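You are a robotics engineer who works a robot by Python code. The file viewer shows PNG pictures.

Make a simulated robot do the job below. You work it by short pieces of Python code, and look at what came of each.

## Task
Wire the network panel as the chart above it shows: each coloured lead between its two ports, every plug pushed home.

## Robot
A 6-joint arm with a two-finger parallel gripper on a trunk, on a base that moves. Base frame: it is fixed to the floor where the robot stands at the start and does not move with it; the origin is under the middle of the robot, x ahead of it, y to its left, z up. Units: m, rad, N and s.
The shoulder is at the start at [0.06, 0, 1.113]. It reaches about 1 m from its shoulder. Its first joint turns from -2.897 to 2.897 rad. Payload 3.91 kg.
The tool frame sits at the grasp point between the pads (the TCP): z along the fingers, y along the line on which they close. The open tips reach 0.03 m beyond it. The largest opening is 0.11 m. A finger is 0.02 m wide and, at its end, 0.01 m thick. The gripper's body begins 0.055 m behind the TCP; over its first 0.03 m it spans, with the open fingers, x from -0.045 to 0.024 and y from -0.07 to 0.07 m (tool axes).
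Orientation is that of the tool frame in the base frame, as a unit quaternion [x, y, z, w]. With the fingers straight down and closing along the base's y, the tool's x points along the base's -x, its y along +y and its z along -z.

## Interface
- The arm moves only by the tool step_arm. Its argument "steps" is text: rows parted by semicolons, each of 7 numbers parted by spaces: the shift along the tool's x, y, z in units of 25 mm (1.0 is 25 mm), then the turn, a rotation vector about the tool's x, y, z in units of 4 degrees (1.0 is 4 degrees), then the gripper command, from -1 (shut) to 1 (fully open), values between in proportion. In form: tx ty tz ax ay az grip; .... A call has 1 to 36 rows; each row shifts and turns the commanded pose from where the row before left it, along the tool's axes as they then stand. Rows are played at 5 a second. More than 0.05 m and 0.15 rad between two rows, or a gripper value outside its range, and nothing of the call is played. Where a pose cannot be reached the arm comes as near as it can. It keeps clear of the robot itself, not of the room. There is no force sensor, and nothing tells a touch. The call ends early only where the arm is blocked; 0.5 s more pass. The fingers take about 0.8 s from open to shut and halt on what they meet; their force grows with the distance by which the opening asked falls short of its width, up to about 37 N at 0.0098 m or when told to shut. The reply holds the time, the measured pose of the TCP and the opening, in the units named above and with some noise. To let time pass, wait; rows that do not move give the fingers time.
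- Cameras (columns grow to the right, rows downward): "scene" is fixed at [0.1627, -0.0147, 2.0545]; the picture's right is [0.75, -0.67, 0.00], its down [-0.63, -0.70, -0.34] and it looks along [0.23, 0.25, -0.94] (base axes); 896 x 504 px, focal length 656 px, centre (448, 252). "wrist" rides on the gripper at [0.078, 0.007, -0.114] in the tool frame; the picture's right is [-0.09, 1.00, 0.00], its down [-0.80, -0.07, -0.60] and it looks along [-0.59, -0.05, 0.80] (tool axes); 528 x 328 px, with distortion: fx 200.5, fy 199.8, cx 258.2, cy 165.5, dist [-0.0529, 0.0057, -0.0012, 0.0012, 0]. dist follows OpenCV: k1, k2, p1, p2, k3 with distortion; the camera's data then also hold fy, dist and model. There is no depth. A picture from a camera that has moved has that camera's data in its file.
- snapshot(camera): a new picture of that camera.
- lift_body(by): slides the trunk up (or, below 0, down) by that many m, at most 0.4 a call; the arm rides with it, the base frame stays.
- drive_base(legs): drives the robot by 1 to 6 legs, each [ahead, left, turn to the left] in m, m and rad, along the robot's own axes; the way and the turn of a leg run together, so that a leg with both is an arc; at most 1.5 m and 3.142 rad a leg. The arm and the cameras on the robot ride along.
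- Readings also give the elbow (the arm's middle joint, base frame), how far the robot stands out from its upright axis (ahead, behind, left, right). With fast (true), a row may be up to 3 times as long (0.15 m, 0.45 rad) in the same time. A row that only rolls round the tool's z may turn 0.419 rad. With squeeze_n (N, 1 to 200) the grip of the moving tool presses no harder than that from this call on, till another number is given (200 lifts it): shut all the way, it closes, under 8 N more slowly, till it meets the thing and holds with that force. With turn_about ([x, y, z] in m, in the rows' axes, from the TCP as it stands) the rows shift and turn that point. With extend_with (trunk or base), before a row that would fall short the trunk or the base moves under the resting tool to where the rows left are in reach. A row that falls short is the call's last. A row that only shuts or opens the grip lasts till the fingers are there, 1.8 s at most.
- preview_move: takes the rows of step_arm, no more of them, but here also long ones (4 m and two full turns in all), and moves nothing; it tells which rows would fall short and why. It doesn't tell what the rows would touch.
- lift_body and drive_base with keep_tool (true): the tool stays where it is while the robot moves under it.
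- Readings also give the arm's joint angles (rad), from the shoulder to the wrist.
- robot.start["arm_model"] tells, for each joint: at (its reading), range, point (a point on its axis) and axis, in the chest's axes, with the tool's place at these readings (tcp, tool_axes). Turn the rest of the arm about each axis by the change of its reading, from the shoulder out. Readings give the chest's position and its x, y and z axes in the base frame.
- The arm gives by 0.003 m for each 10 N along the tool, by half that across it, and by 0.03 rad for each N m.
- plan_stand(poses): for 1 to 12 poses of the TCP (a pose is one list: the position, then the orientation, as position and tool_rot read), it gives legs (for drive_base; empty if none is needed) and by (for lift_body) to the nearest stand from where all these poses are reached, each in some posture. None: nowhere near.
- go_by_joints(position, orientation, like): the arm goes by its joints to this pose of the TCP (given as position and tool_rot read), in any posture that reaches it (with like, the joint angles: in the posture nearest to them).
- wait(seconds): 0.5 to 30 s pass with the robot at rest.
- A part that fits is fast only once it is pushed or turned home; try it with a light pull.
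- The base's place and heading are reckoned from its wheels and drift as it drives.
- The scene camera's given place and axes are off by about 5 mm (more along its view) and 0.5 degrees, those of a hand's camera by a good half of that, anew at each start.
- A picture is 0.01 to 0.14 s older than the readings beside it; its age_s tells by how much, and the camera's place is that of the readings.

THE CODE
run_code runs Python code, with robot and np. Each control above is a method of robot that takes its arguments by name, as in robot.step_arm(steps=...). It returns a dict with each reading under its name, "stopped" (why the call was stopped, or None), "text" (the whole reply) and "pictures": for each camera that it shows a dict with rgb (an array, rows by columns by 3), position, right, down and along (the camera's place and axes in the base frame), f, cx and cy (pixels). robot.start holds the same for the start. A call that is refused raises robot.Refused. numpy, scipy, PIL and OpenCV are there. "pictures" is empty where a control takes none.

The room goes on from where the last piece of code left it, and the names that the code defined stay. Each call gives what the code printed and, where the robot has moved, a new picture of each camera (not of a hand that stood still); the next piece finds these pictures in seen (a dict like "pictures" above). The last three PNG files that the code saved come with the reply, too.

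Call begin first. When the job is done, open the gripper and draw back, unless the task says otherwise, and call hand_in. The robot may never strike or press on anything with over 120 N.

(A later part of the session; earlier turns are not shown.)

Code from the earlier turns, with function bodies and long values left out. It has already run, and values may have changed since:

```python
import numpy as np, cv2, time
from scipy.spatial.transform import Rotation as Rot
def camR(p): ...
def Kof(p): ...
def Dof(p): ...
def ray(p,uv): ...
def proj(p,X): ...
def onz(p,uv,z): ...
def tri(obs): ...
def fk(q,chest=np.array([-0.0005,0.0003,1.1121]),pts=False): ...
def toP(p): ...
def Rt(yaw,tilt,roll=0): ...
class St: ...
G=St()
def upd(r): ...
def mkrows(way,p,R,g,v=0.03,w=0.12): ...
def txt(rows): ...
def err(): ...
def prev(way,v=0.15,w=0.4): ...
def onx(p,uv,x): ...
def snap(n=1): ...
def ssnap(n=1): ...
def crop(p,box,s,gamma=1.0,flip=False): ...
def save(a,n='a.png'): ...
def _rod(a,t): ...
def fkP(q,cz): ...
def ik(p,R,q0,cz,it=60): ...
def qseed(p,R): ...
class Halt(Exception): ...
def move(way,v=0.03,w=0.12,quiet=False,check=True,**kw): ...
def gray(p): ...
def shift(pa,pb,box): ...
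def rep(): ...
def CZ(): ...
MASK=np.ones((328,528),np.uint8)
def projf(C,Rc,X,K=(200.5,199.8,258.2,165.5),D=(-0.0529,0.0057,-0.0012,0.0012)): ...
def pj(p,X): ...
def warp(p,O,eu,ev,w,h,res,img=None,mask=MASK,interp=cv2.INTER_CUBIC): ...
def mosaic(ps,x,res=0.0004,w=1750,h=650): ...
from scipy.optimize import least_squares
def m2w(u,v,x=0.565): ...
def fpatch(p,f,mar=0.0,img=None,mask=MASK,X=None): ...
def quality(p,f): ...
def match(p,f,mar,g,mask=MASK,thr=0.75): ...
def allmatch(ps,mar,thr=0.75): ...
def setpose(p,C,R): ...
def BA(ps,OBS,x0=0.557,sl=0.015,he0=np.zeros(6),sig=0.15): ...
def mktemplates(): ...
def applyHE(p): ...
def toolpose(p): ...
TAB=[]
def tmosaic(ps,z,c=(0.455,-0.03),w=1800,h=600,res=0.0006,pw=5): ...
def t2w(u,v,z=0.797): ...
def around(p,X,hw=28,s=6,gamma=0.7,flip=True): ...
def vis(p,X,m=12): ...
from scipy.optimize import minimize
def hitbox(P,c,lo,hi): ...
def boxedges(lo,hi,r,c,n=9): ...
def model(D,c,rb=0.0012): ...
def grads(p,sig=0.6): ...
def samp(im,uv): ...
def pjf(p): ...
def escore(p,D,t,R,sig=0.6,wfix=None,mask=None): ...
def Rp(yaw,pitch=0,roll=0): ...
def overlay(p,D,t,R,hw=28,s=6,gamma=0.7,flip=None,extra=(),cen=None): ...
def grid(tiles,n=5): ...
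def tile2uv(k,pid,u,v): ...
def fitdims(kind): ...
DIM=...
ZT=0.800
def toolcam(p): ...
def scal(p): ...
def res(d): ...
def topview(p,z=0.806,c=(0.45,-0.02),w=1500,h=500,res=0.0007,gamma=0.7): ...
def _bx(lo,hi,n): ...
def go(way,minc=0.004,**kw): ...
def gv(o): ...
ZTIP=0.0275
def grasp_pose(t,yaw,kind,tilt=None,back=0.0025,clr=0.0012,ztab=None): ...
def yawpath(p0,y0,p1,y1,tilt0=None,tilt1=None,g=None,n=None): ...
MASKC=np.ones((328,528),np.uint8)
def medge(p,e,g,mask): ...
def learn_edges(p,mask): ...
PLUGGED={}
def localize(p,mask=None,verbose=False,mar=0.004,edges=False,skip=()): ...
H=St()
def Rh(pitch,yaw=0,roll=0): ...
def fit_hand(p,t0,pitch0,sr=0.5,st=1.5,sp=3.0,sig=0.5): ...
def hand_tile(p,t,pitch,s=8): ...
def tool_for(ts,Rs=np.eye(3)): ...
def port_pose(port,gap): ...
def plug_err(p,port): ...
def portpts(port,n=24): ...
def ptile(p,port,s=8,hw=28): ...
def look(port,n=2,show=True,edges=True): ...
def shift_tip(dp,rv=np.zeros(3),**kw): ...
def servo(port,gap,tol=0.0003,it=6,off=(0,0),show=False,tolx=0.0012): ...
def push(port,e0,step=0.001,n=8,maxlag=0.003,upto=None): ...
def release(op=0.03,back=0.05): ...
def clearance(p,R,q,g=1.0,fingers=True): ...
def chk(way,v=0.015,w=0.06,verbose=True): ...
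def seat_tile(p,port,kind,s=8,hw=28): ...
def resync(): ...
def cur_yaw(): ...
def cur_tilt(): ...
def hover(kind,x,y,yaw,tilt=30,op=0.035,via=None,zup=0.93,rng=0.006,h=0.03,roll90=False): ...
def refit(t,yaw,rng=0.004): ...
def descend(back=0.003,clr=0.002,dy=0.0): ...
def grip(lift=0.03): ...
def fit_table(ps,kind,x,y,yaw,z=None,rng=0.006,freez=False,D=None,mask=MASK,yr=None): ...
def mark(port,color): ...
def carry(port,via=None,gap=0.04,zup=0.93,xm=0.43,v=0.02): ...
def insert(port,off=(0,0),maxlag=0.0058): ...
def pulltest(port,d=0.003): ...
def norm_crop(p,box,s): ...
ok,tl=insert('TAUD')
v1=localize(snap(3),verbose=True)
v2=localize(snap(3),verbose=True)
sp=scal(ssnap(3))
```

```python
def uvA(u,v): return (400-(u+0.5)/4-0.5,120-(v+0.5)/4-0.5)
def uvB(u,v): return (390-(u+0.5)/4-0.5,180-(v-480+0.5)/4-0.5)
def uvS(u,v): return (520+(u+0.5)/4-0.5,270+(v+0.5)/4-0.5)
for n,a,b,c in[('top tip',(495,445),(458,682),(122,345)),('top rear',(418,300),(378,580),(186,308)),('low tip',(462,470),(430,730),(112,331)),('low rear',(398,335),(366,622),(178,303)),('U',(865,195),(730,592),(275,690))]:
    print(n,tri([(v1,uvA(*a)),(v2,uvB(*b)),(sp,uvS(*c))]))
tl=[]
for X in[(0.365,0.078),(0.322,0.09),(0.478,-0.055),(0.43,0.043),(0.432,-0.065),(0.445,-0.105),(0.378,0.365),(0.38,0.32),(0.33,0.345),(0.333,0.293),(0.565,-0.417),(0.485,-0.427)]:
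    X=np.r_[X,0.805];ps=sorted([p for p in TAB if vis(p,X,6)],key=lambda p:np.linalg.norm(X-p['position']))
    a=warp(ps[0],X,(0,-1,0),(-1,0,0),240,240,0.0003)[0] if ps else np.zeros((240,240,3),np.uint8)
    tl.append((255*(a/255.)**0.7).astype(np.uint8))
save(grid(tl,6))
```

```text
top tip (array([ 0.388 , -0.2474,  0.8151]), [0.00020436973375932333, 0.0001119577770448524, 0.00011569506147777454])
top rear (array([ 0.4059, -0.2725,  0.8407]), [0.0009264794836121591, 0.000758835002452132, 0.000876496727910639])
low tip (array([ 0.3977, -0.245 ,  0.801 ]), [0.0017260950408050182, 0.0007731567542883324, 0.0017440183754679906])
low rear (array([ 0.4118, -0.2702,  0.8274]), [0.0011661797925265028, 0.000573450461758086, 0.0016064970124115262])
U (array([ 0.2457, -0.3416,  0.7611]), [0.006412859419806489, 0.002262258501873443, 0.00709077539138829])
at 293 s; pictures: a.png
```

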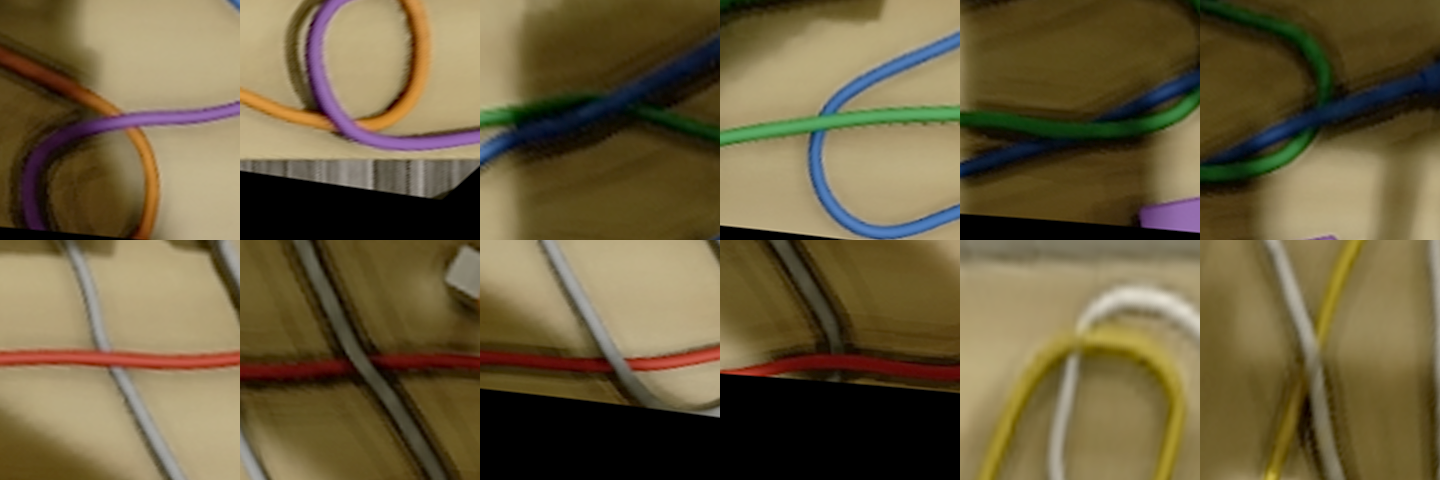

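```python
def fit6(ps,D,t,ypr,rngs=(0.003,20),n=40,mask=None):
    c0=t-Rp(*ypr)[:,0]*0.01;rng=np.random.default_rng(0)
    def mk(v):
        a=np.array(ypr)+v[3:]*[3,3,6];R=Rp(*a);return c0+v[:3]*1e-3+R[:,0]*0.01,R,a
    def sc(v,sig):
        t,R,a=mk(v);return -sum(escore(p,D,t,R,sig,mask=mask if 'dist' in p else None) for p in ps)/len(ps)
    V=rng.uniform(-1,1,(600,6))*np.r_[[rngs[0]*1e3]*3,rngs[1]/4,rngs[1]/4,7.5];V=V[np.argsort([sc(v,1.0) for v in V])[:6]]
    rs=[minimize(sc,v,args=(0.8,),method='Nelder-Mead',options=dict(initial_simplex=np.r_[[v],v+np.eye(6)],xatol=0.1,fatol=1e-3)) for v in V]
    v=min(rs,key=lambda s:s.fun).x;s=minimize(sc,v,args=(0.5,),method='Nelder-Mead',options=dict(initial_simplex=np.r_[[v],v+0.5*np.eye(6)],xatol=0.03,fatol=1e-4))
    t,R,a=mk(s.x);return t,a,-s.fun
def grasp6(t,R,tilt=30,back=0.003,clr=0.002,Hh=0.012):
    Rr=Rt(0,tilt);c=np.array([-(back+0.02*np.cos(np.radians(tilt))),0,-Hh/2+clr]);return t+R@(c-Rr@[0.01,0,ZTIP]),R@Rr
tb=np.array([0.388,-0.2474,0.8151])-Rp(126,-40)[:,0]*0.010
gp,gR=grasp6(tb,Rp(126,-40));print(gp)
way=[((0.39,-0.15,1.0),Rt(-100,10),gv(0.035))]+yawpath((0.39,-0.15,1.0),-100,(0.41,-0.15,1.0),126,10,0)+[(gp+[0,0.03,0.08],gR),(gp+[0,0,0.035],gR)]
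chk(way);go(way)
v3=localize(snap(3),verbose=True,mask=MASK*MASKC)
DIM['dc']=[.026,.012,.012,.010,.0055,.0055,1]
t,a,s=fit6([v1,v2,v3],DIM['dc'],tb,(126,-40,0));print(t,a,s)
save(grid([overlay(q,DIM['dc'],t,Rp(*a),32,6,0.5) for q in(v1,v2,v3)]))
```

```text
[ 0.3946 -0.2564  0.8569]
clear 0.067 table 9 sv 0.150 qmin [-0.66  0.06  0.    1.16 -0.39  1.37 -2.54] qmax [-0.28  0.15  0.    1.56  0.05  1.85  1.79] 
at [ 0.3952 -0.2584  0.8859] err [ 0.6  -1.99 -5.97] [ 0.03  0.32 -0.12] open 0.035
[ 0.3919 -0.2533  0.8214] [132.4789 -64.7286 -33.6949] 0.28128947086922435
at 303 s; pictures: scene, wrist, a.png
```

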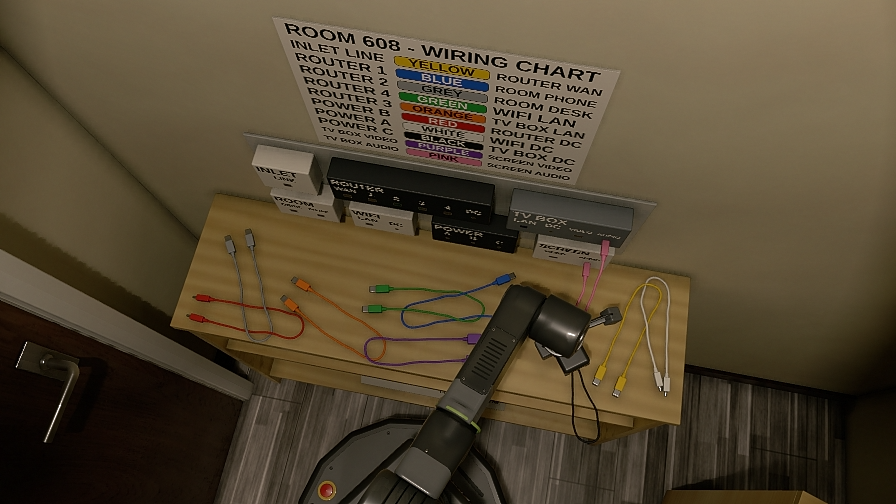

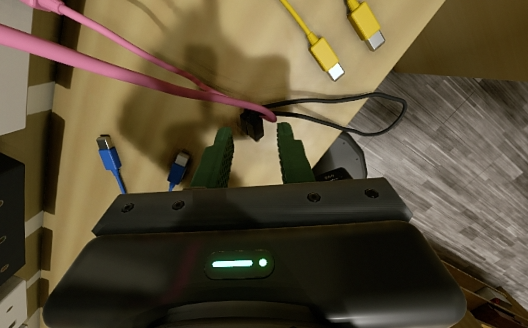

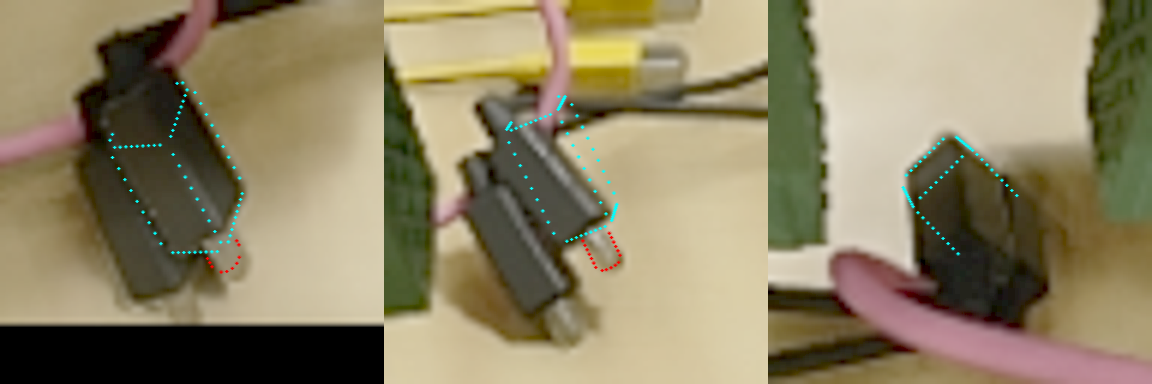

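```python
G.hist=[(p['cp'],p['cR'],p['tp'],p['tR']) for p in(v1,v2,v3)]
def sync(verbose=False):
    h=G.hist[-25:];cp=np.array([x[0] for x in h]);cR=np.array([x[1] for x in h]);mp=np.array([x[2] for x in h]);mR=np.array([x[3] for x in h]);c=cp.mean(0)
    def res(d):
        Rd=Rot.from_rotvec(d[3:]).as_matrix()
        return np.r_[(((cp-c)@Rd.T+c+d[:3]-mp)/0.0012).ravel(),(Rot.from_matrix(Rd@cR@mR.transpose(0,2,1)).as_rotvec()/0.0035).ravel()]
    d=least_squares(res,np.zeros(6),loss='soft_l1',x_scale=1e-3).x;Rd=Rot.from_rotvec(d[3:]).as_matrix();f=lambda p:Rd@(p-c)+c+d[:3]
    G.hist=[(f(a),Rd@b,p,R) for a,b,p,R in h];G.cp=f(G.cp);G.cR=Rd@G.cR
    if verbose: print('sync',np.round(d[:3]*1e3,1),np.round(np.degrees(d[3:]),2))
def resync(): G.cp=G.p.copy();G.cR=G.R.copy();G.hist=[]
def go(way,minc=0.004,**kw):
    c=chk(way,verbose=False)
    if c<minc: chk(way); raise Halt('clearance')
    try: move(way,**kw)
    except Halt as e:
        if 'stopped' in str(e): G.hist=[]
        raise
    G.hist.append((G.cp.copy(),G.cR.copy(),G.p.copy(),G.R.copy()));sync()
sync(True)
gp2=gp+Rp(126)[:,0]*0.002+[0,0,-0.004]
go([(gp2+[0,0,0.02],gR,gv(0.032))],v=0.01);go([(gp2,gR)],v=0.006)
v4=applyHE(snap(2));save(crop(v4,(205,90,305,175),6,0.5,True))
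```

```text
sync [ 1.   0.9 -3. ] [-0.15  0.17 -0.01]
at [ 0.3938 -0.2544  0.8726] err [ 0.41  0.41 -0.27] [ 0.03 -0.16 -0.09] open 0.0316
at [ 0.3913 -0.2554  0.8558] err [-2.09 -0.6   2.93] [ 0.03 -0.16 -0.09] open 0.0316
at 306 s; pictures: scene, wrist, a.png
```

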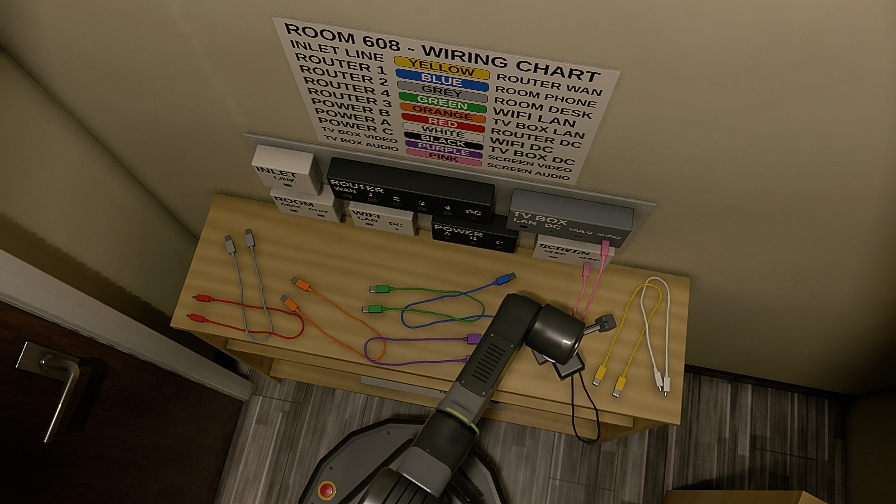

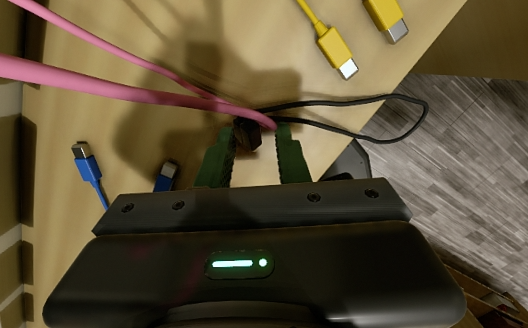

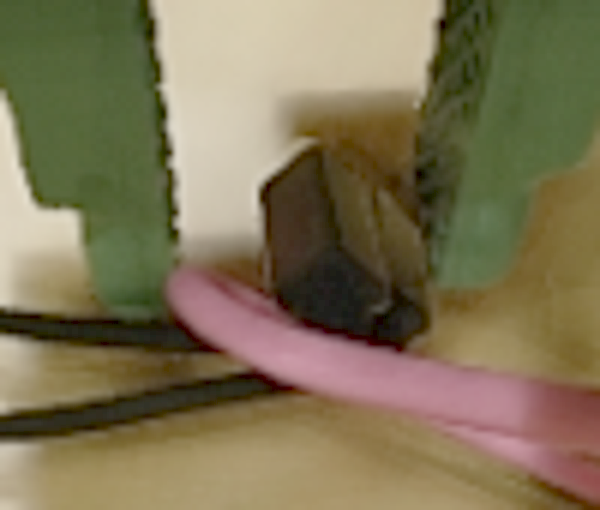

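```python
move([(G.cp+[0.001,0.001,-0.002],G.cR)])
move([(G.cp,G.cR,gv(0.02)),(G.cp,G.cR,-1),(G.cp,G.cR),(G.cp,G.cR)])
v5=applyHE(snap(2))
move([(G.cp+[0,0.03,0.012],G.cR)],v=0.008)
v6=applyHE(snap(2));save(np.hstack([crop(q,(195,70,315,175),5,0.5,True) for q in(v5,v6)]))
```

```text
at [ 0.3932 -0.255   0.8538] err [-0.91 -1.02  2.5 ] [ 0.03 -0.13 -0.06] open 0.0316
at [ 0.393  -0.2553  0.8534] err [-1.15 -1.34  2.1 ] [ 0.02 -0.13  0.05] open 0.0149
at [ 0.3922 -0.2229  0.8632] err [-1.97  1.06 -0.1 ] [ 0.03 -0.13 -0.06] open 0.0149
at 310 s; pictures: scene, wrist, a.png
```

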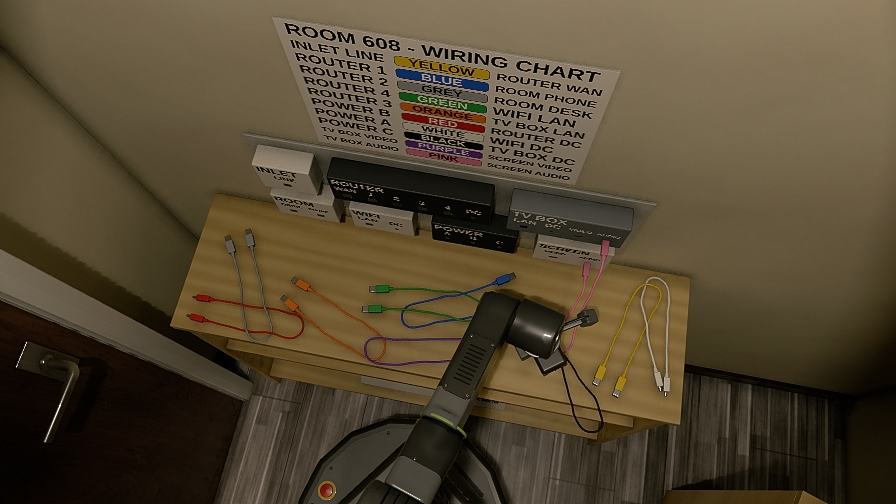

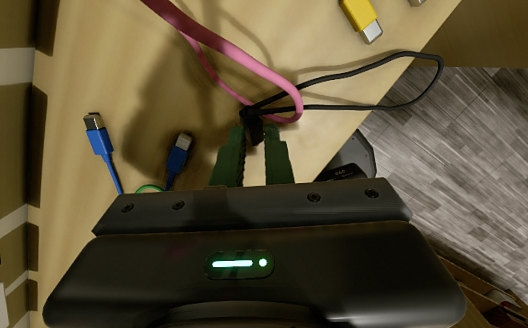

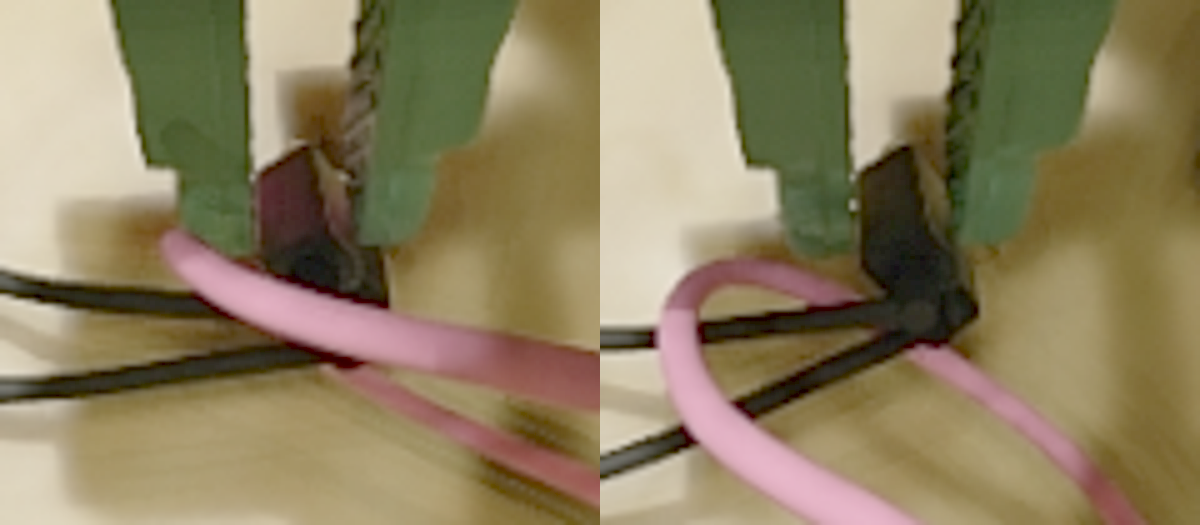

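```python
go([((0.44,-0.15,0.875),Rt(110,-5))],v=0.008)
s1=scal(ssnap(1));w1=snap(1)
go([((0.47,-0.03,0.875),Rt(90,0))],v=0.008)
s2=scal(ssnap(1))
save(np.hstack([crop(s1,(460,250,660,460),3,0.6),crop(s2,(460,250,660,460),3,0.6)]))
```

```text
at [ 0.4406 -0.1485  0.8753] err [0.61 1.49 0.3 ] [ 0.15 -0.24  0.07] open 0.0149
at [ 0.4687 -0.0317  0.8741] err [-1.27 -1.69 -0.9 ] [-0.  -0.   0.1] open 0.0149
at 318 s; pictures: scene, wrist, a.png
```

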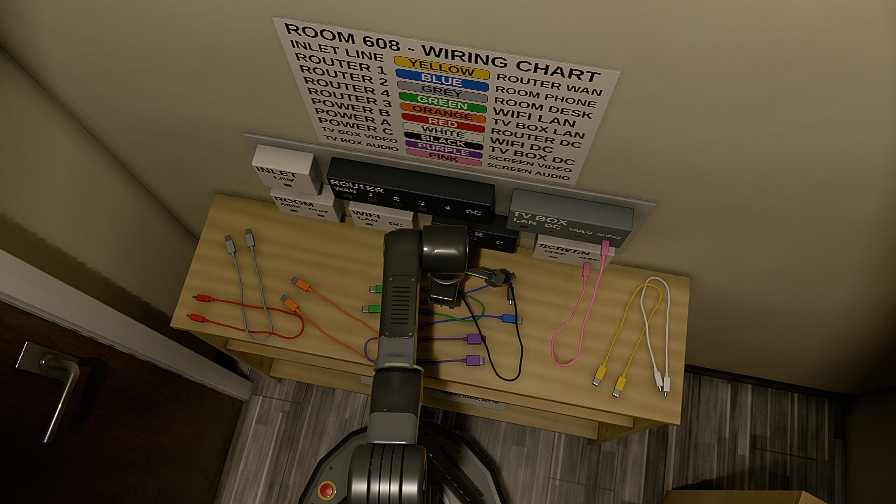

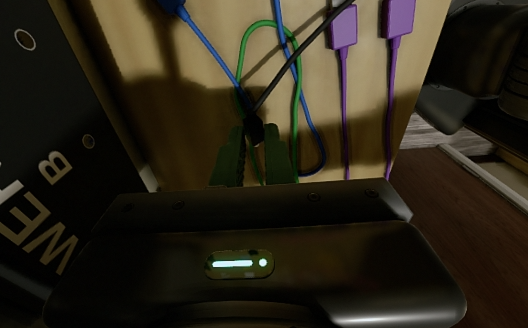

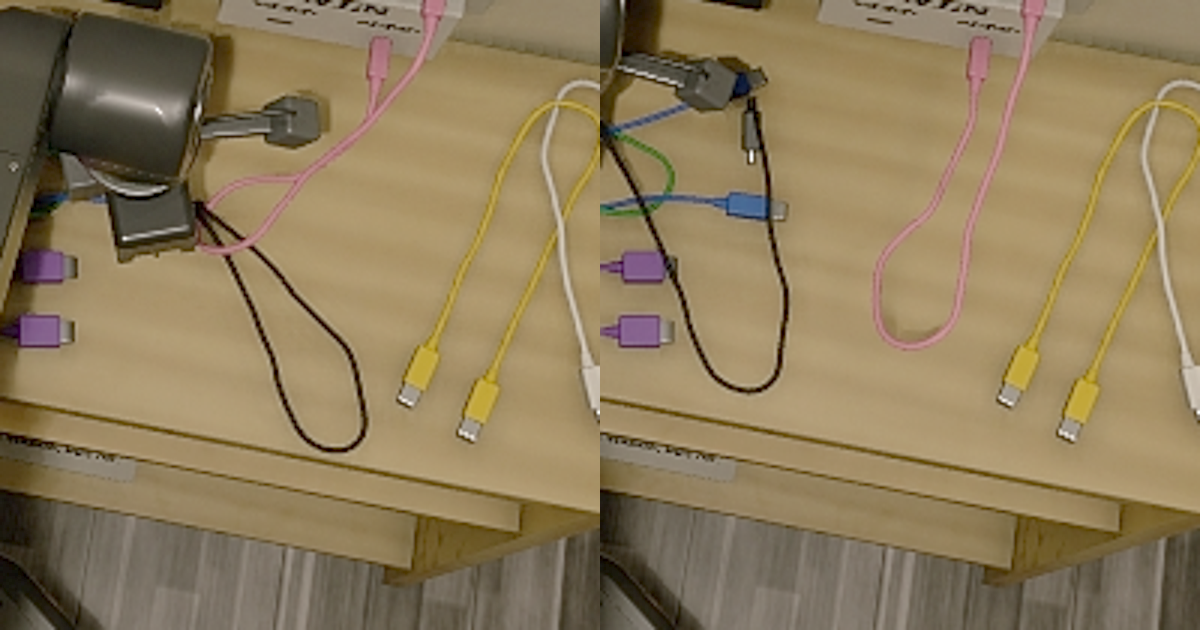

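```python
go([((0.475,0.03,0.93),Rt(80,0)),((0.485,0.20,0.93),Rt(70,0))],v=0.01)
s2=scal(ssnap(2));w2=localize(snap(2))
save(topview(s2))
```

```text
clear -0.001 boxes -49 sv 0.142 qmin [-1.27  0.26  0.    1.03 -0.    1.53 -1.35] qmax [-0.83  0.42  0.    1.36 -0.    1.7  -0.59] 
Traceback (most recent call last):
  File "code54", line 2, in <module>
    go([((0.475,0.03,0.93),Rt(80,0)),((0.485,0.20,0.93),Rt(70,0))],v=0.01)
    ~~^^^^^^^^^^^^^^^^^^^^^^^^^^^^^^^^^^^^^^^^^^^^^^^^^^^^^^^^^^^^^^^^^^^^
  File "code51", line 14, in go
    if c<minc: chk(way); raise Halt('clearance')
                         ^^^^^^^^^^^^^^^^^^^^^^^
Halt: clearance
at 318 s; pictures: none, as the robot has not moved
```

```python
go([((0.46,0.03,0.93),Rt(80,5)),((0.47,0.21,0.93),Rt(70,10))],v=0.01)
s2=scal(ssnap(2));w2=localize(snap(2))
save(topview(s2))
```

```text
at [0.4684 0.2113 0.9284] err [-1.62  1.31 -1.6 ] [ 0.04 -0.11  0.07] open 0.0149
at 324 s; pictures: scene, wrist, a.png
```

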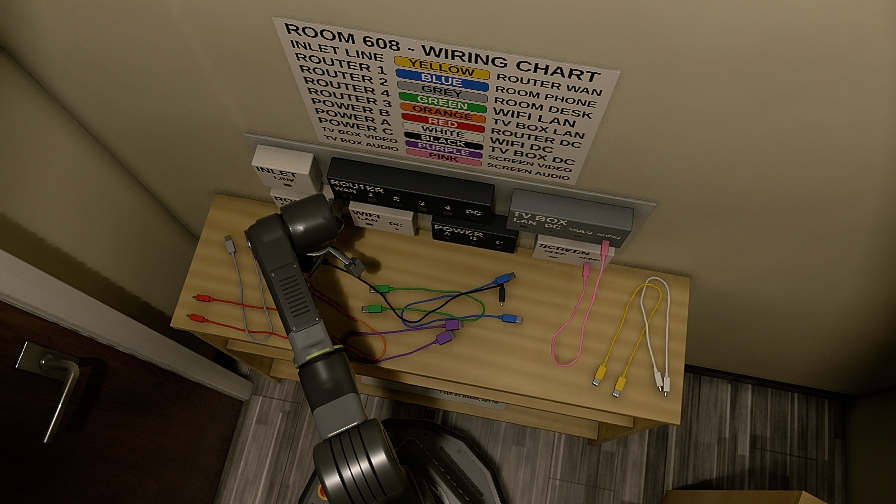

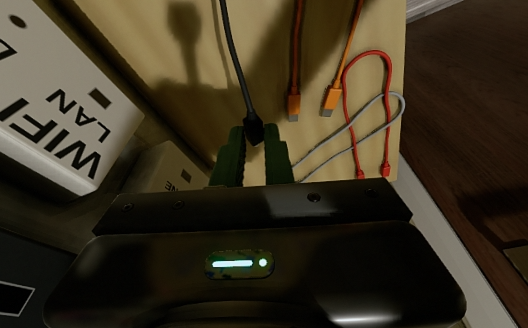

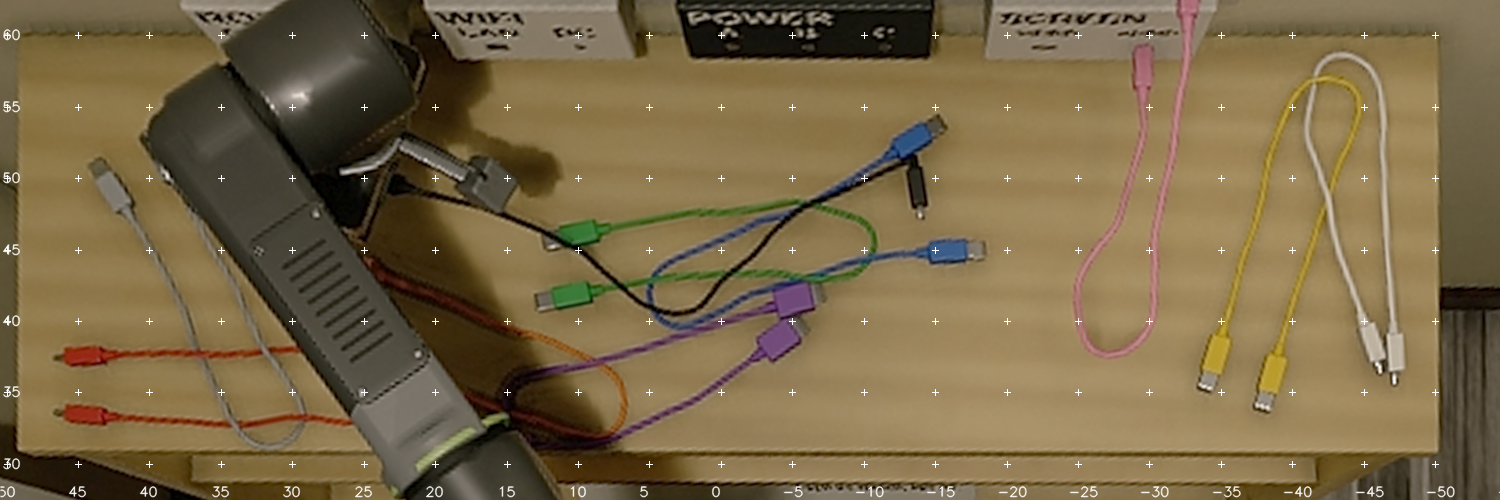

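```python
def lay(x,y,yaw,tilt,clr=0.003,op=0.03,kind='dc',v=0.01):
    gp,gR=grasp_pose(np.array([x,y,0]),yaw,kind,tilt,clr=clr,ztab=ZT)
    go([(gp+[0,0,0.03],gR)],v=0.015,quiet=True);go([(gp,gR)],v=0.006,minc=0.001,quiet=True)
    move([(G.cp,G.cR,gv(G.open+0.006)),(G.cp,G.cR),(G.cp,G.cR),(G.cp,G.cR,gv(op)),(G.cp,G.cR),(G.cp,G.cR)],quiet=True,check=False)
    go([(gp+[0,0,0.035],gR)],v=0.01,quiet=True,minc=0.001)
lay(0.485,0.205,60,35,clr=0.006)
H.kind='dc';H.D=DIM['dc'];tl=[refit(np.array([0.485,0.205,0.806]),60,0.009)]
go([((0.42,0.25,0.98),Rt(30,15))],quiet=True)
s2=scal(ssnap(2));save(topview(s2));save(grid(tl),'b.png')
```

```text
fit [0.4859 0.2028 0.806 ] yaw 63.2 score 0.282 moved [ 0.9 -2.2] 3.2
at 333 s; pictures: scene, wrist, a.png, b.png
```

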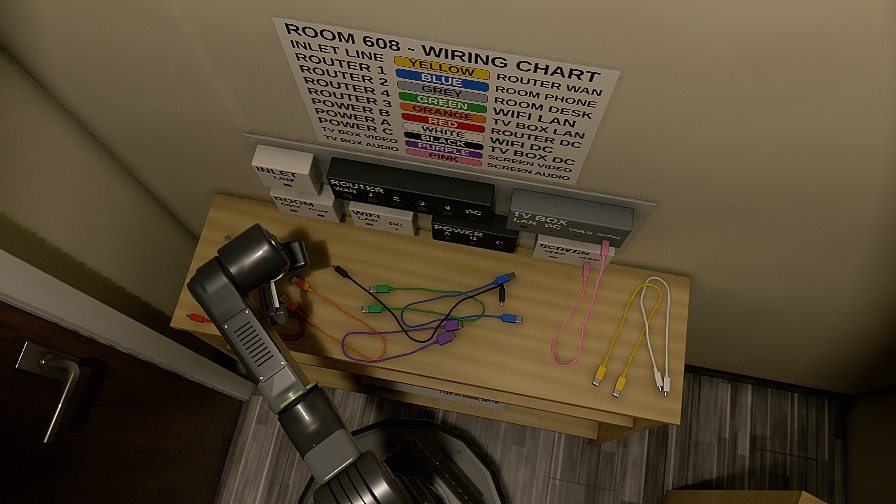

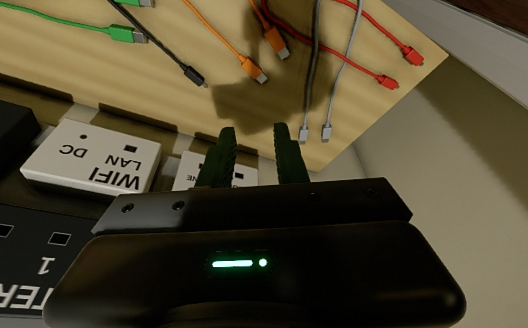

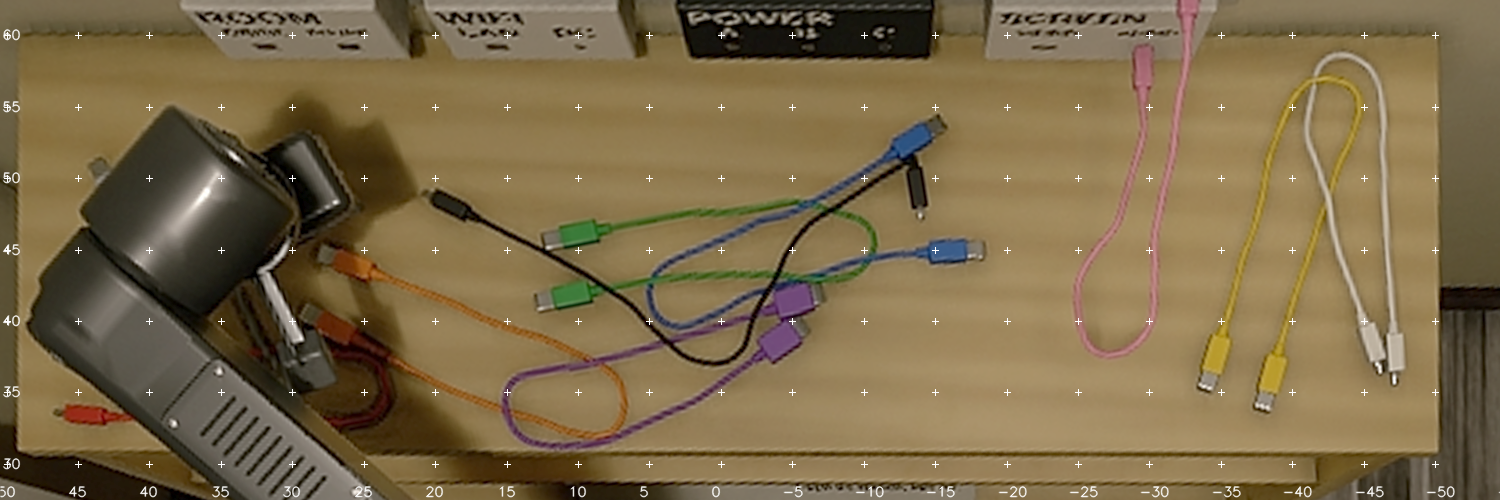

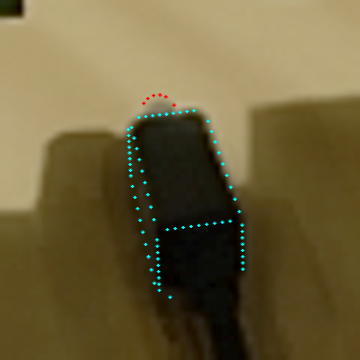

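```python
def wtop(p,c,z=0.808,w=500,h=500,res=0.0003,gamma=0.65,step=0.02):
    a,m=warp(p,(c[0],c[1],z),(0,-1,0),(-1,0,0),w,h,res); a=(255*(a/255.)**gamma).astype(np.uint8)
    ys=np.arange(np.ceil((c[1]-w*res/2)/step),(c[1]+w*res/2)/step)*step;xs=np.arange(np.ceil((c[0]-h*res/2)/step),(c[0]+h*res/2)/step)*step
    for y in ys:
        u=int(round((c[1]-y)/res+(w-1)/2));cv2.putText(a,'%d'%round(y*100),(u-10,h-4),0,0.4,(255,255,255),1,cv2.LINE_AA)
        for x in xs: cv2.drawMarker(a,(u,int(round((c[0]-x)/res+(h-1)/2))),(255,255,255),0,5,1)
    for x in xs: cv2.putText(a,'%d'%round(x*100),(2,int(round((c[0]-x)/res+(h-1)/2))+4),0,0.4,(255,255,255),1,cv2.LINE_AA)
    return a
print(fit_table([s2],'hd',0.393,-0.052,-55),fit_table([s2],'hd',0.417,-0.066,-80))
go([((0.42,0.02,0.97),Rt(-20,10)),((0.405,-0.05,0.90),Rt(-55,5),gv(0.06))])
w=localize(snap(3));save(np.hstack([wtop(w,(0.40,-0.05),w=600),wtop(s2,(0.40,-0.05),w=600)]))
```

```text
(array([ 0.3933, -0.0515,  0.805 ]), np.float64(-55.71211833007242), np.float64(0.3215513780772173)) (array([ 0.4179, -0.0635,  0.805 ]), np.float64(-72.85763814430315), np.float64(0.3250884688607178))
at [ 0.4053 -0.0511  0.8984] err [ 0.32 -1.05 -1.6 ] [ 0.17  0.16 -0.1 ] open 0.0599
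at 337 s; pictures: scene, wrist, a.png
```

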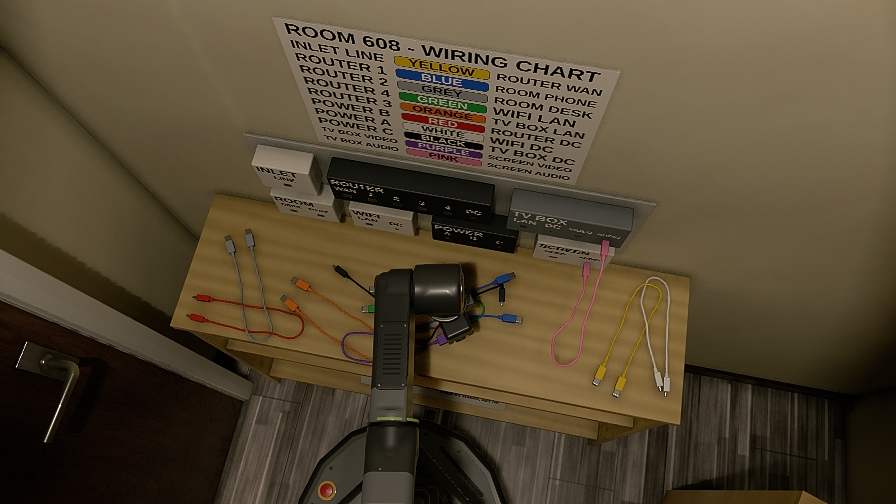

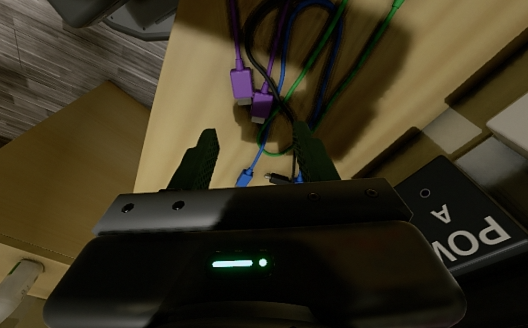

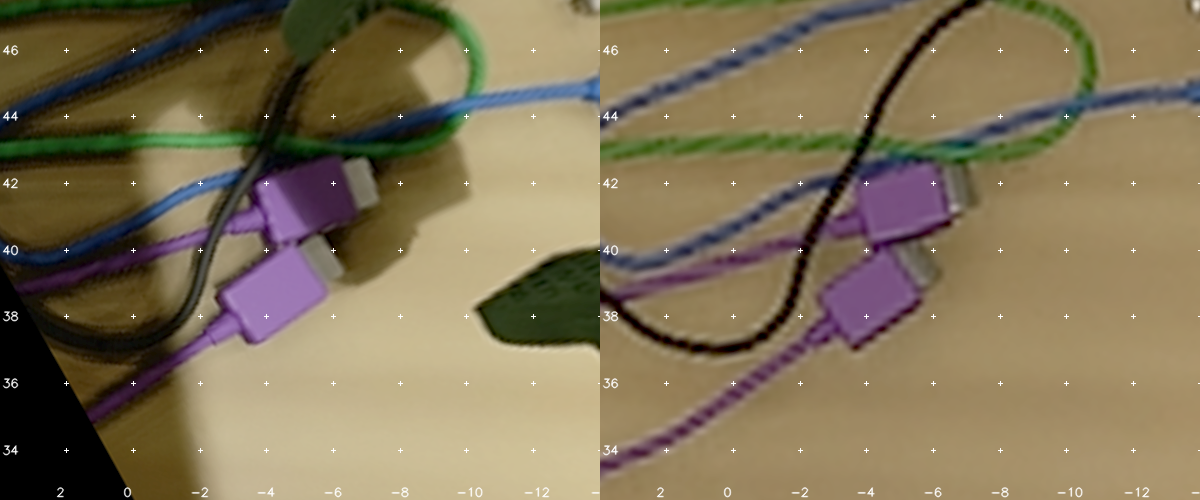

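```python
def slide(c0,yaw0,c1,yaw1,ztop,press=0.002,tilt=0):
    def P(c,yaw,z): R=Rt(yaw,tilt);return (np.array([c[0],c[1],z])-R[:,2]*ZTIP,R)
    go([P(c0,yaw0,ztop+0.03)+(-1.0,)],quiet=True);go([P(c0,yaw0,ztop+0.006)],v=0.008,quiet=True)
    o=np.r_[(G.p-G.cp)[:2]*0.7,0];a=P(c0,yaw0,ztop-press);move([(a[0]-o,a[1])],v=0.003)
    w0=applyHE(snap(1));b=P(c1,yaw1,ztop-press);move([b],v=0.005,w=0.04);w1=applyHE(snap(1))
    move([(G.cp+[0,0,0.03],G.cR)],v=0.008,quiet=True);return w0,w1
t,yw,s=fit_table([w],'hd',0.3933,-0.0515,-55.7,rng=0.003);print(t,yw,s)
c0=t-Rp(yw)[:,0]*0.015-Rp(yw)[:,1]*0.002
w0,w1=slide(c0,yw,(0.365,-0.105),-70,0.810)
w2=applyHE(snap(2))
save(np.hstack([crop(q,(195,70,315,175),4,0.6,True) for q in(w0,w1,w2)]))
```

```text
[ 0.394  -0.0529  0.805 ] -55.413607414719486 0.3439830689783523
at [ 0.3824 -0.0415  0.8423] err [-2.1  0.3  6.8] [-0.17 -0.16 -0.14] open 0.0002
at [ 0.3644 -0.1031  0.8421] err [-0.57  1.86  6.6 ] [ 0.62 -0.25  0.09] open 0.0002
at 346 s; pictures: scene, wrist, a.png
```

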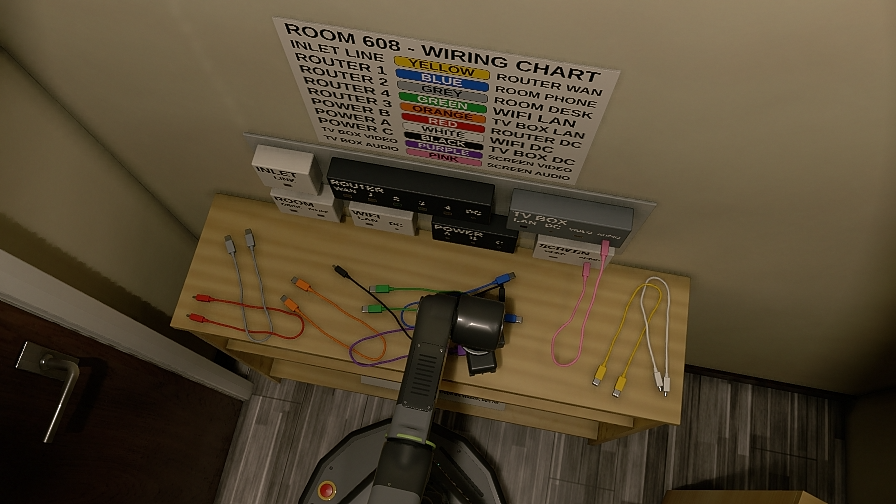

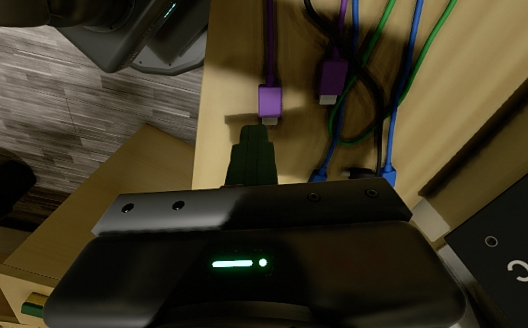

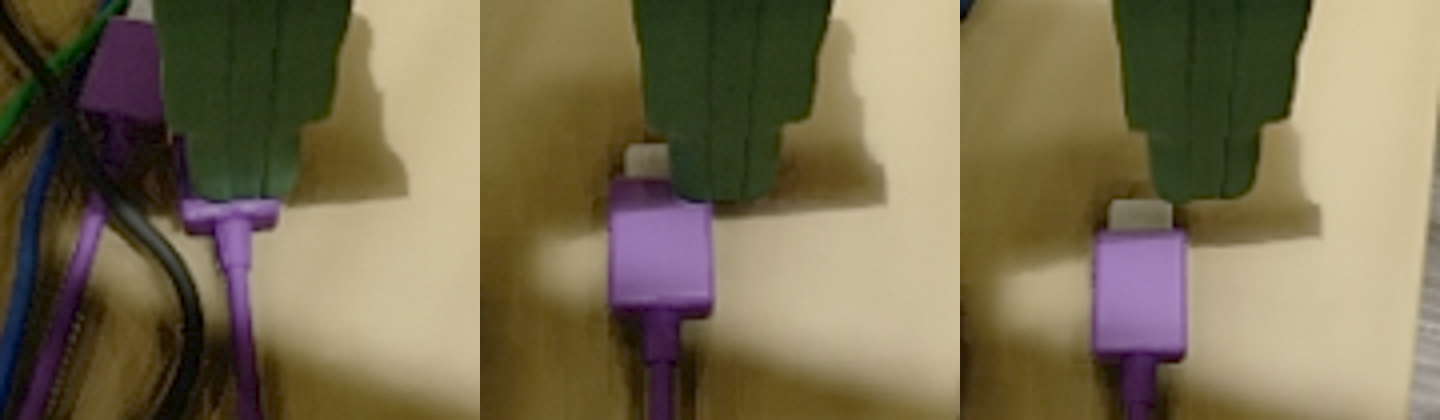

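```python
DIM['hd']=[.026,.020,.011,.009,.014,.0045,0]
X=onz(w2,(270,111),0.8105);print(X)
t,yw,s=fit_table([w2],'hd',X[0],X[1],-72,rng=0.005);print(t,yw,s)
tl=[hover('hd',t[0],t[1],yw,op=0.032,zup=0.89,rng=0.003)]
tl.append(descend(back=0.004,clr=0.003));save(grid(tl))
```

```text
[ 0.3736 -0.092   0.8105]
[ 0.3746 -0.0972  0.8055] -74.08808170231254 0.3452752043088322
fit [ 0.3752 -0.097   0.8055] yaw -74.3 score 0.322 moved [0.6 0.2] -0.3
fit [ 0.3733 -0.0988  0.8055] yaw -74.0 score 0.320 moved [-1.9 -1.9] 0.4
left to go [-0.7 -1.5 -1.7]
fit [ 0.3739 -0.0973  0.8055] yaw -74.7 score 0.316 moved [0.5 1.5] -0.7
corner z 0.8018 plug in tool [-0.0089 -0.      0.0341]
at 351 s; pictures: scene, wrist, a.png
```

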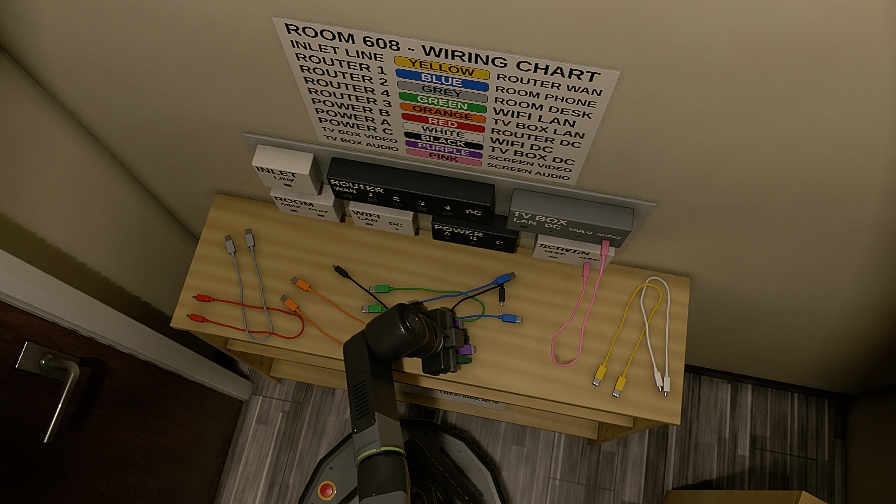

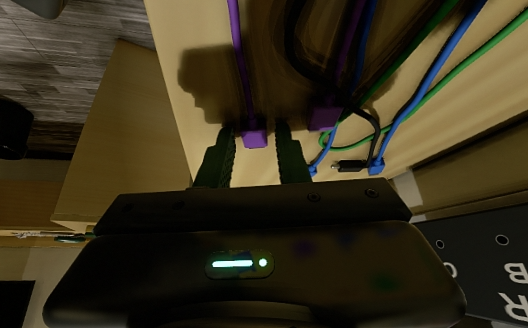

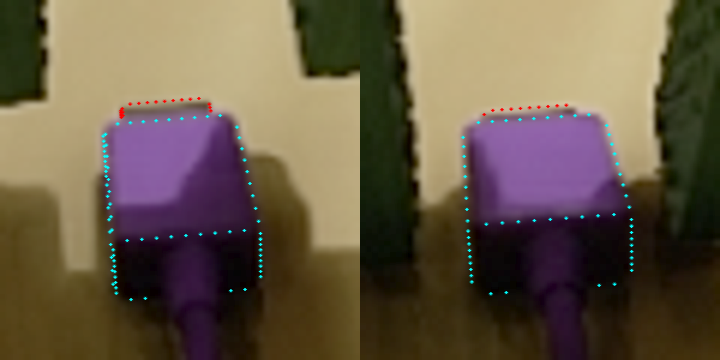

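```python
DIM['hd']=[.026,.020,.012,.009,.014,.0045,0];DIM['au']=[.026,.012,.012,.0135,.0035,.0035,1];H.D=DIM['hd']
def corner_gap(tilt): return 0.0022*np.cos(np.radians(tilt))/np.cos(np.radians(30))
def touch_and_fit():
    tp,tR=toolpose(H.wp);zc=(tp+tR@[0.01,0,ZTIP])[2];zc_cmd=(G.cp+G.cR@[0.01,0,ZTIP])[2]
    dz=ZT+0.0004-zc_cmd;move([(G.cp+[0,0,min(dz,0)],G.cR)],v=0.002,quiet=True,check=False)
    p=applyHE(snap(2));tp,tR=toolpose(p);zc=(tp+tR@[0.01,0,ZTIP])[2]
    t1,y1,s=fit_table([p],H.kind,H.wt[0],H.wt[1],H.wy,z=zc-corner_gap(H.tilt)+H.D[2]/2,rng=0.0016,D=H.D);H.t0=tR.T@(t1-tp)
    print('resting: corner z %.4f'%zc,'plug in tool',H.t0,'yaw off %.1f'%(y1-cur_yaw()),'score %.3f'%s)
    return overlay(p,H.D,t1,Rp(y1),28,6)
def grip(lift=0.03):
    t0_=touch_and_fit()
    move([(G.cp+[0,0,0.0008],G.cR,gv(H.D[1]+0.005)),(G.cp+[0,0,0.0008],G.cR,-1)]+[(G.cp+[0,0,0.0008],G.cR)]*2,quiet=True,check=False)
    pb=applyHE(snap(2));t0=H.t0.copy();t0[1]=-0.0001
    r=fit_hand(pb,t0,0,sr=0.3);print('shut',G.open,r[0],'pitch %.1f score %.3f'%r[1:3])
    move([(G.cp+[0,0,lift],G.cR)],v=0.01,quiet=True)
    pc=applyHE(snap(2));r2=fit_hand(pc,r[0],r[1],sr=0.3);print('lifted',G.open,r2[0],'pitch %.1f score %.3f'%r2[1:3])
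    if np.linalg.norm(r2[0]-t0)<0.001 and abs(r2[1])<2: H.t=(t0+r[0]+r2[0])/3;H.pitch=0.0
    else: print('PLUG MOVED IN HAND');H.t,H.pitch=r2[0].copy(),r2[1]
    H.t[1]=-0.0001;H.ref=pc
    return [t0_,hand_tile(pc,r2[0],r2[1],6)]
tl=grip()
tl.append(carry('SVID',via=[((0.39,-0.11,0.90),Rt(-70,20)),((0.42,-0.17,0.93),Rt(-30,22)),((0.45,-0.205,0.93),Rt(0,28))]))
pB,e,a=servo('SVID',0.012,tol=0.0005);tl.append(ptile(pB,'SVID',6));save(grid(tl))
```

```text
resting: corner z 0.8022 plug in tool [-0.0094 -0.0001  0.0344] yaw off -0.7 score 0.329
shut 0.0191 [-0.0098  0.0002  0.0342] pitch -0.5 score 0.264
lifted 0.019 [-0.0098  0.0001  0.0343] pitch -0.6 score 0.324
loc 7 0 rms 0.98 [0.58 0.3  0.42] [0.05 0.06 0.11]
['R4', 'PA', 'lPA', 'PB', 'PC', 't11', 't12'] 14
in hand 0.019 [-0.0095  0.0001  0.0345] pitch -1.2 score 0.270 change [-0.01  0.21 -0.1  -0.61]
servo 5 tip err [-11.77   0.33   0.44] ang [0.1 0.1 0.2] sd [0.14 0.09 0.16] n 7 12 rms 0.8
at 367 s; pictures: scene, wrist, a.png
```

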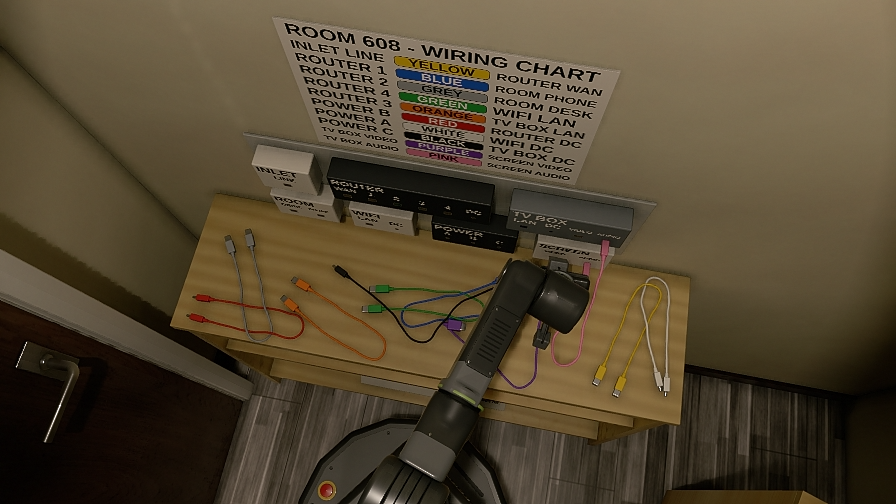

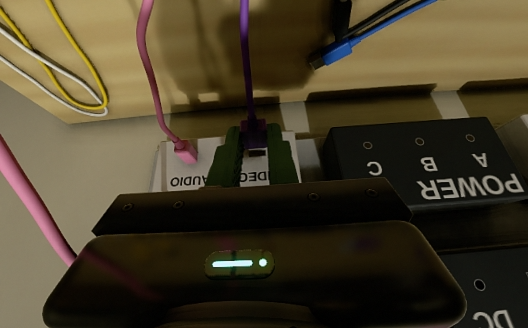

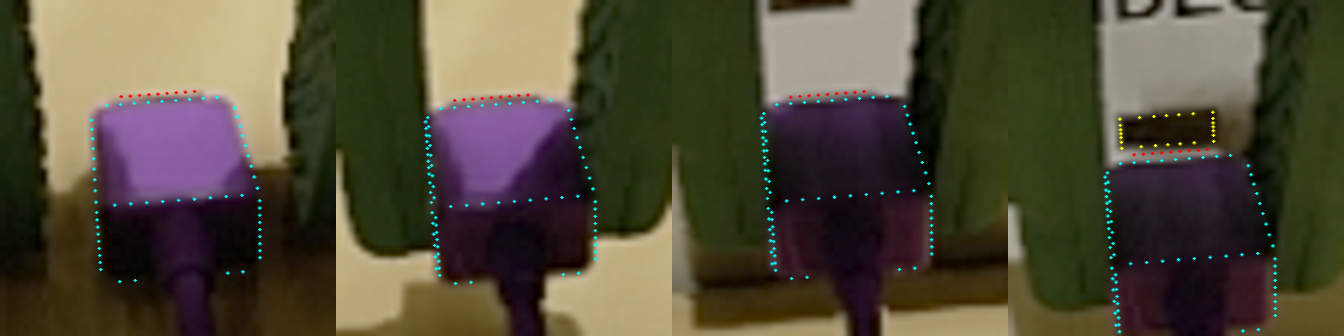

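```python
def finish(port,color,off=(0,0)):
    ok,tl=insert(port,off);print('home' if ok else 'NOT HOME')
    if ok and pulltest(port):
        release(op=H.D[1]+0.012);mark(port,color)
        p1=localize(snap(3),mask=MASKC*MASK);tl.append(seat_tile(p1,port,H.kind,6));print('released; plugged:',len(PLUGGED))
    return tl
save(grid(finish('SVID','purple')))
```

```text
servo 4 tip err [-1.54  0.25 -0.01] ang [0.1 0.1 0.2] sd [0.21 0.12 0.15] n 8 9 rms 1.0
depth/lag -0.4/0.1(0.2,-0.4) 0.4/0.4(0.0,-0.3) 1.6/0.5(0.3,-0.5) 2.0/1.2(0.2,-0.4) 2.1/2.4(0.1,-0.4) 3.1/2.6(0.3,-0.5) 4.1/3.2(0.0,-0.3) 4.7/4.2(-0.0,-0.3) 7.8/2.7(-0.1,-0.4) 8.8/3.3(-0.0,-0.4) 8.9/4.7(0.0,-0.4) 8.9/6.4(0.0,-0.5)
in hand [-0.0098 -0.0001  0.0346] pitch -0.9 change [ 0.21 -0.03 -0.19 -0.46] ang [0.1 1.1 0.3] n 8 9
home
pull test: 8.8 -> 8.9 -> 8.8
released; plugged: 3
at 391 s; pictures: scene, wrist, a.png
```

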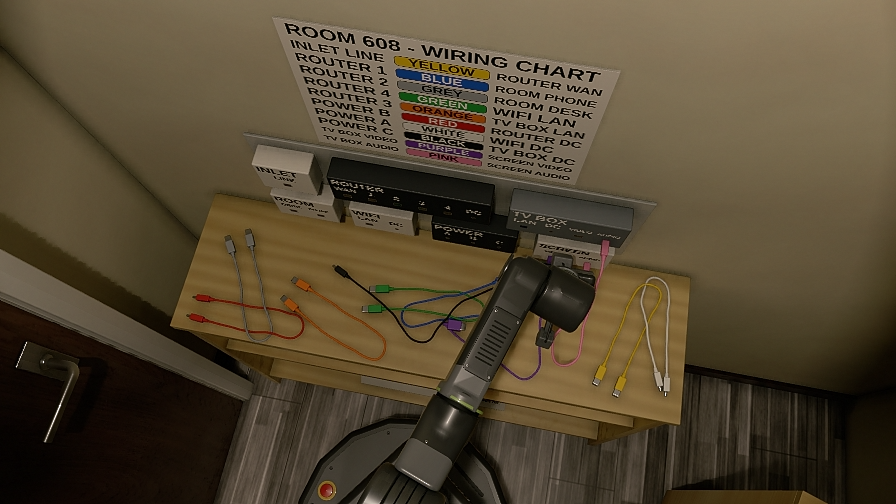

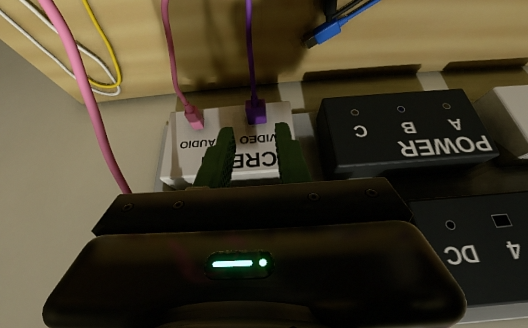

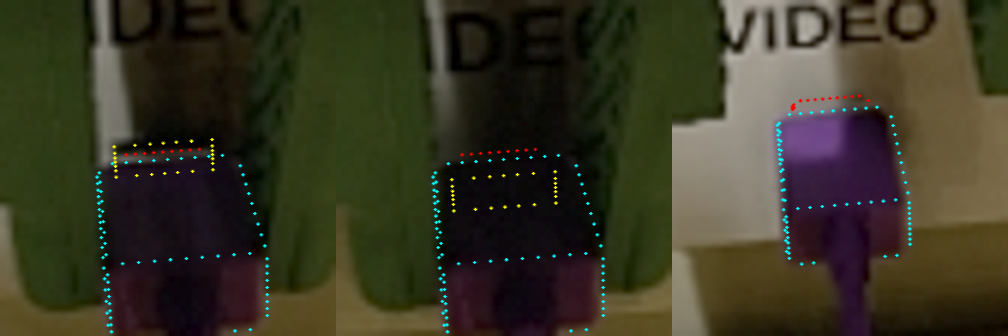

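```python
go([((0.45,-0.19,0.99),Rt(0,22)),((0.42,-0.08,0.97),Rt(-40,10)),((0.415,-0.06,0.90),Rt(-75,5),gv(0.06))])
w=localize(snap(3));save(wtop(w,(0.41,-0.06),w=700))
```

```text
at [ 0.4159 -0.0572  0.9019] err [0.94 2.78 1.9 ] [-0.11 -0.   -0.35] open 0.0597
at 395 s; pictures: scene, wrist, a.png
```

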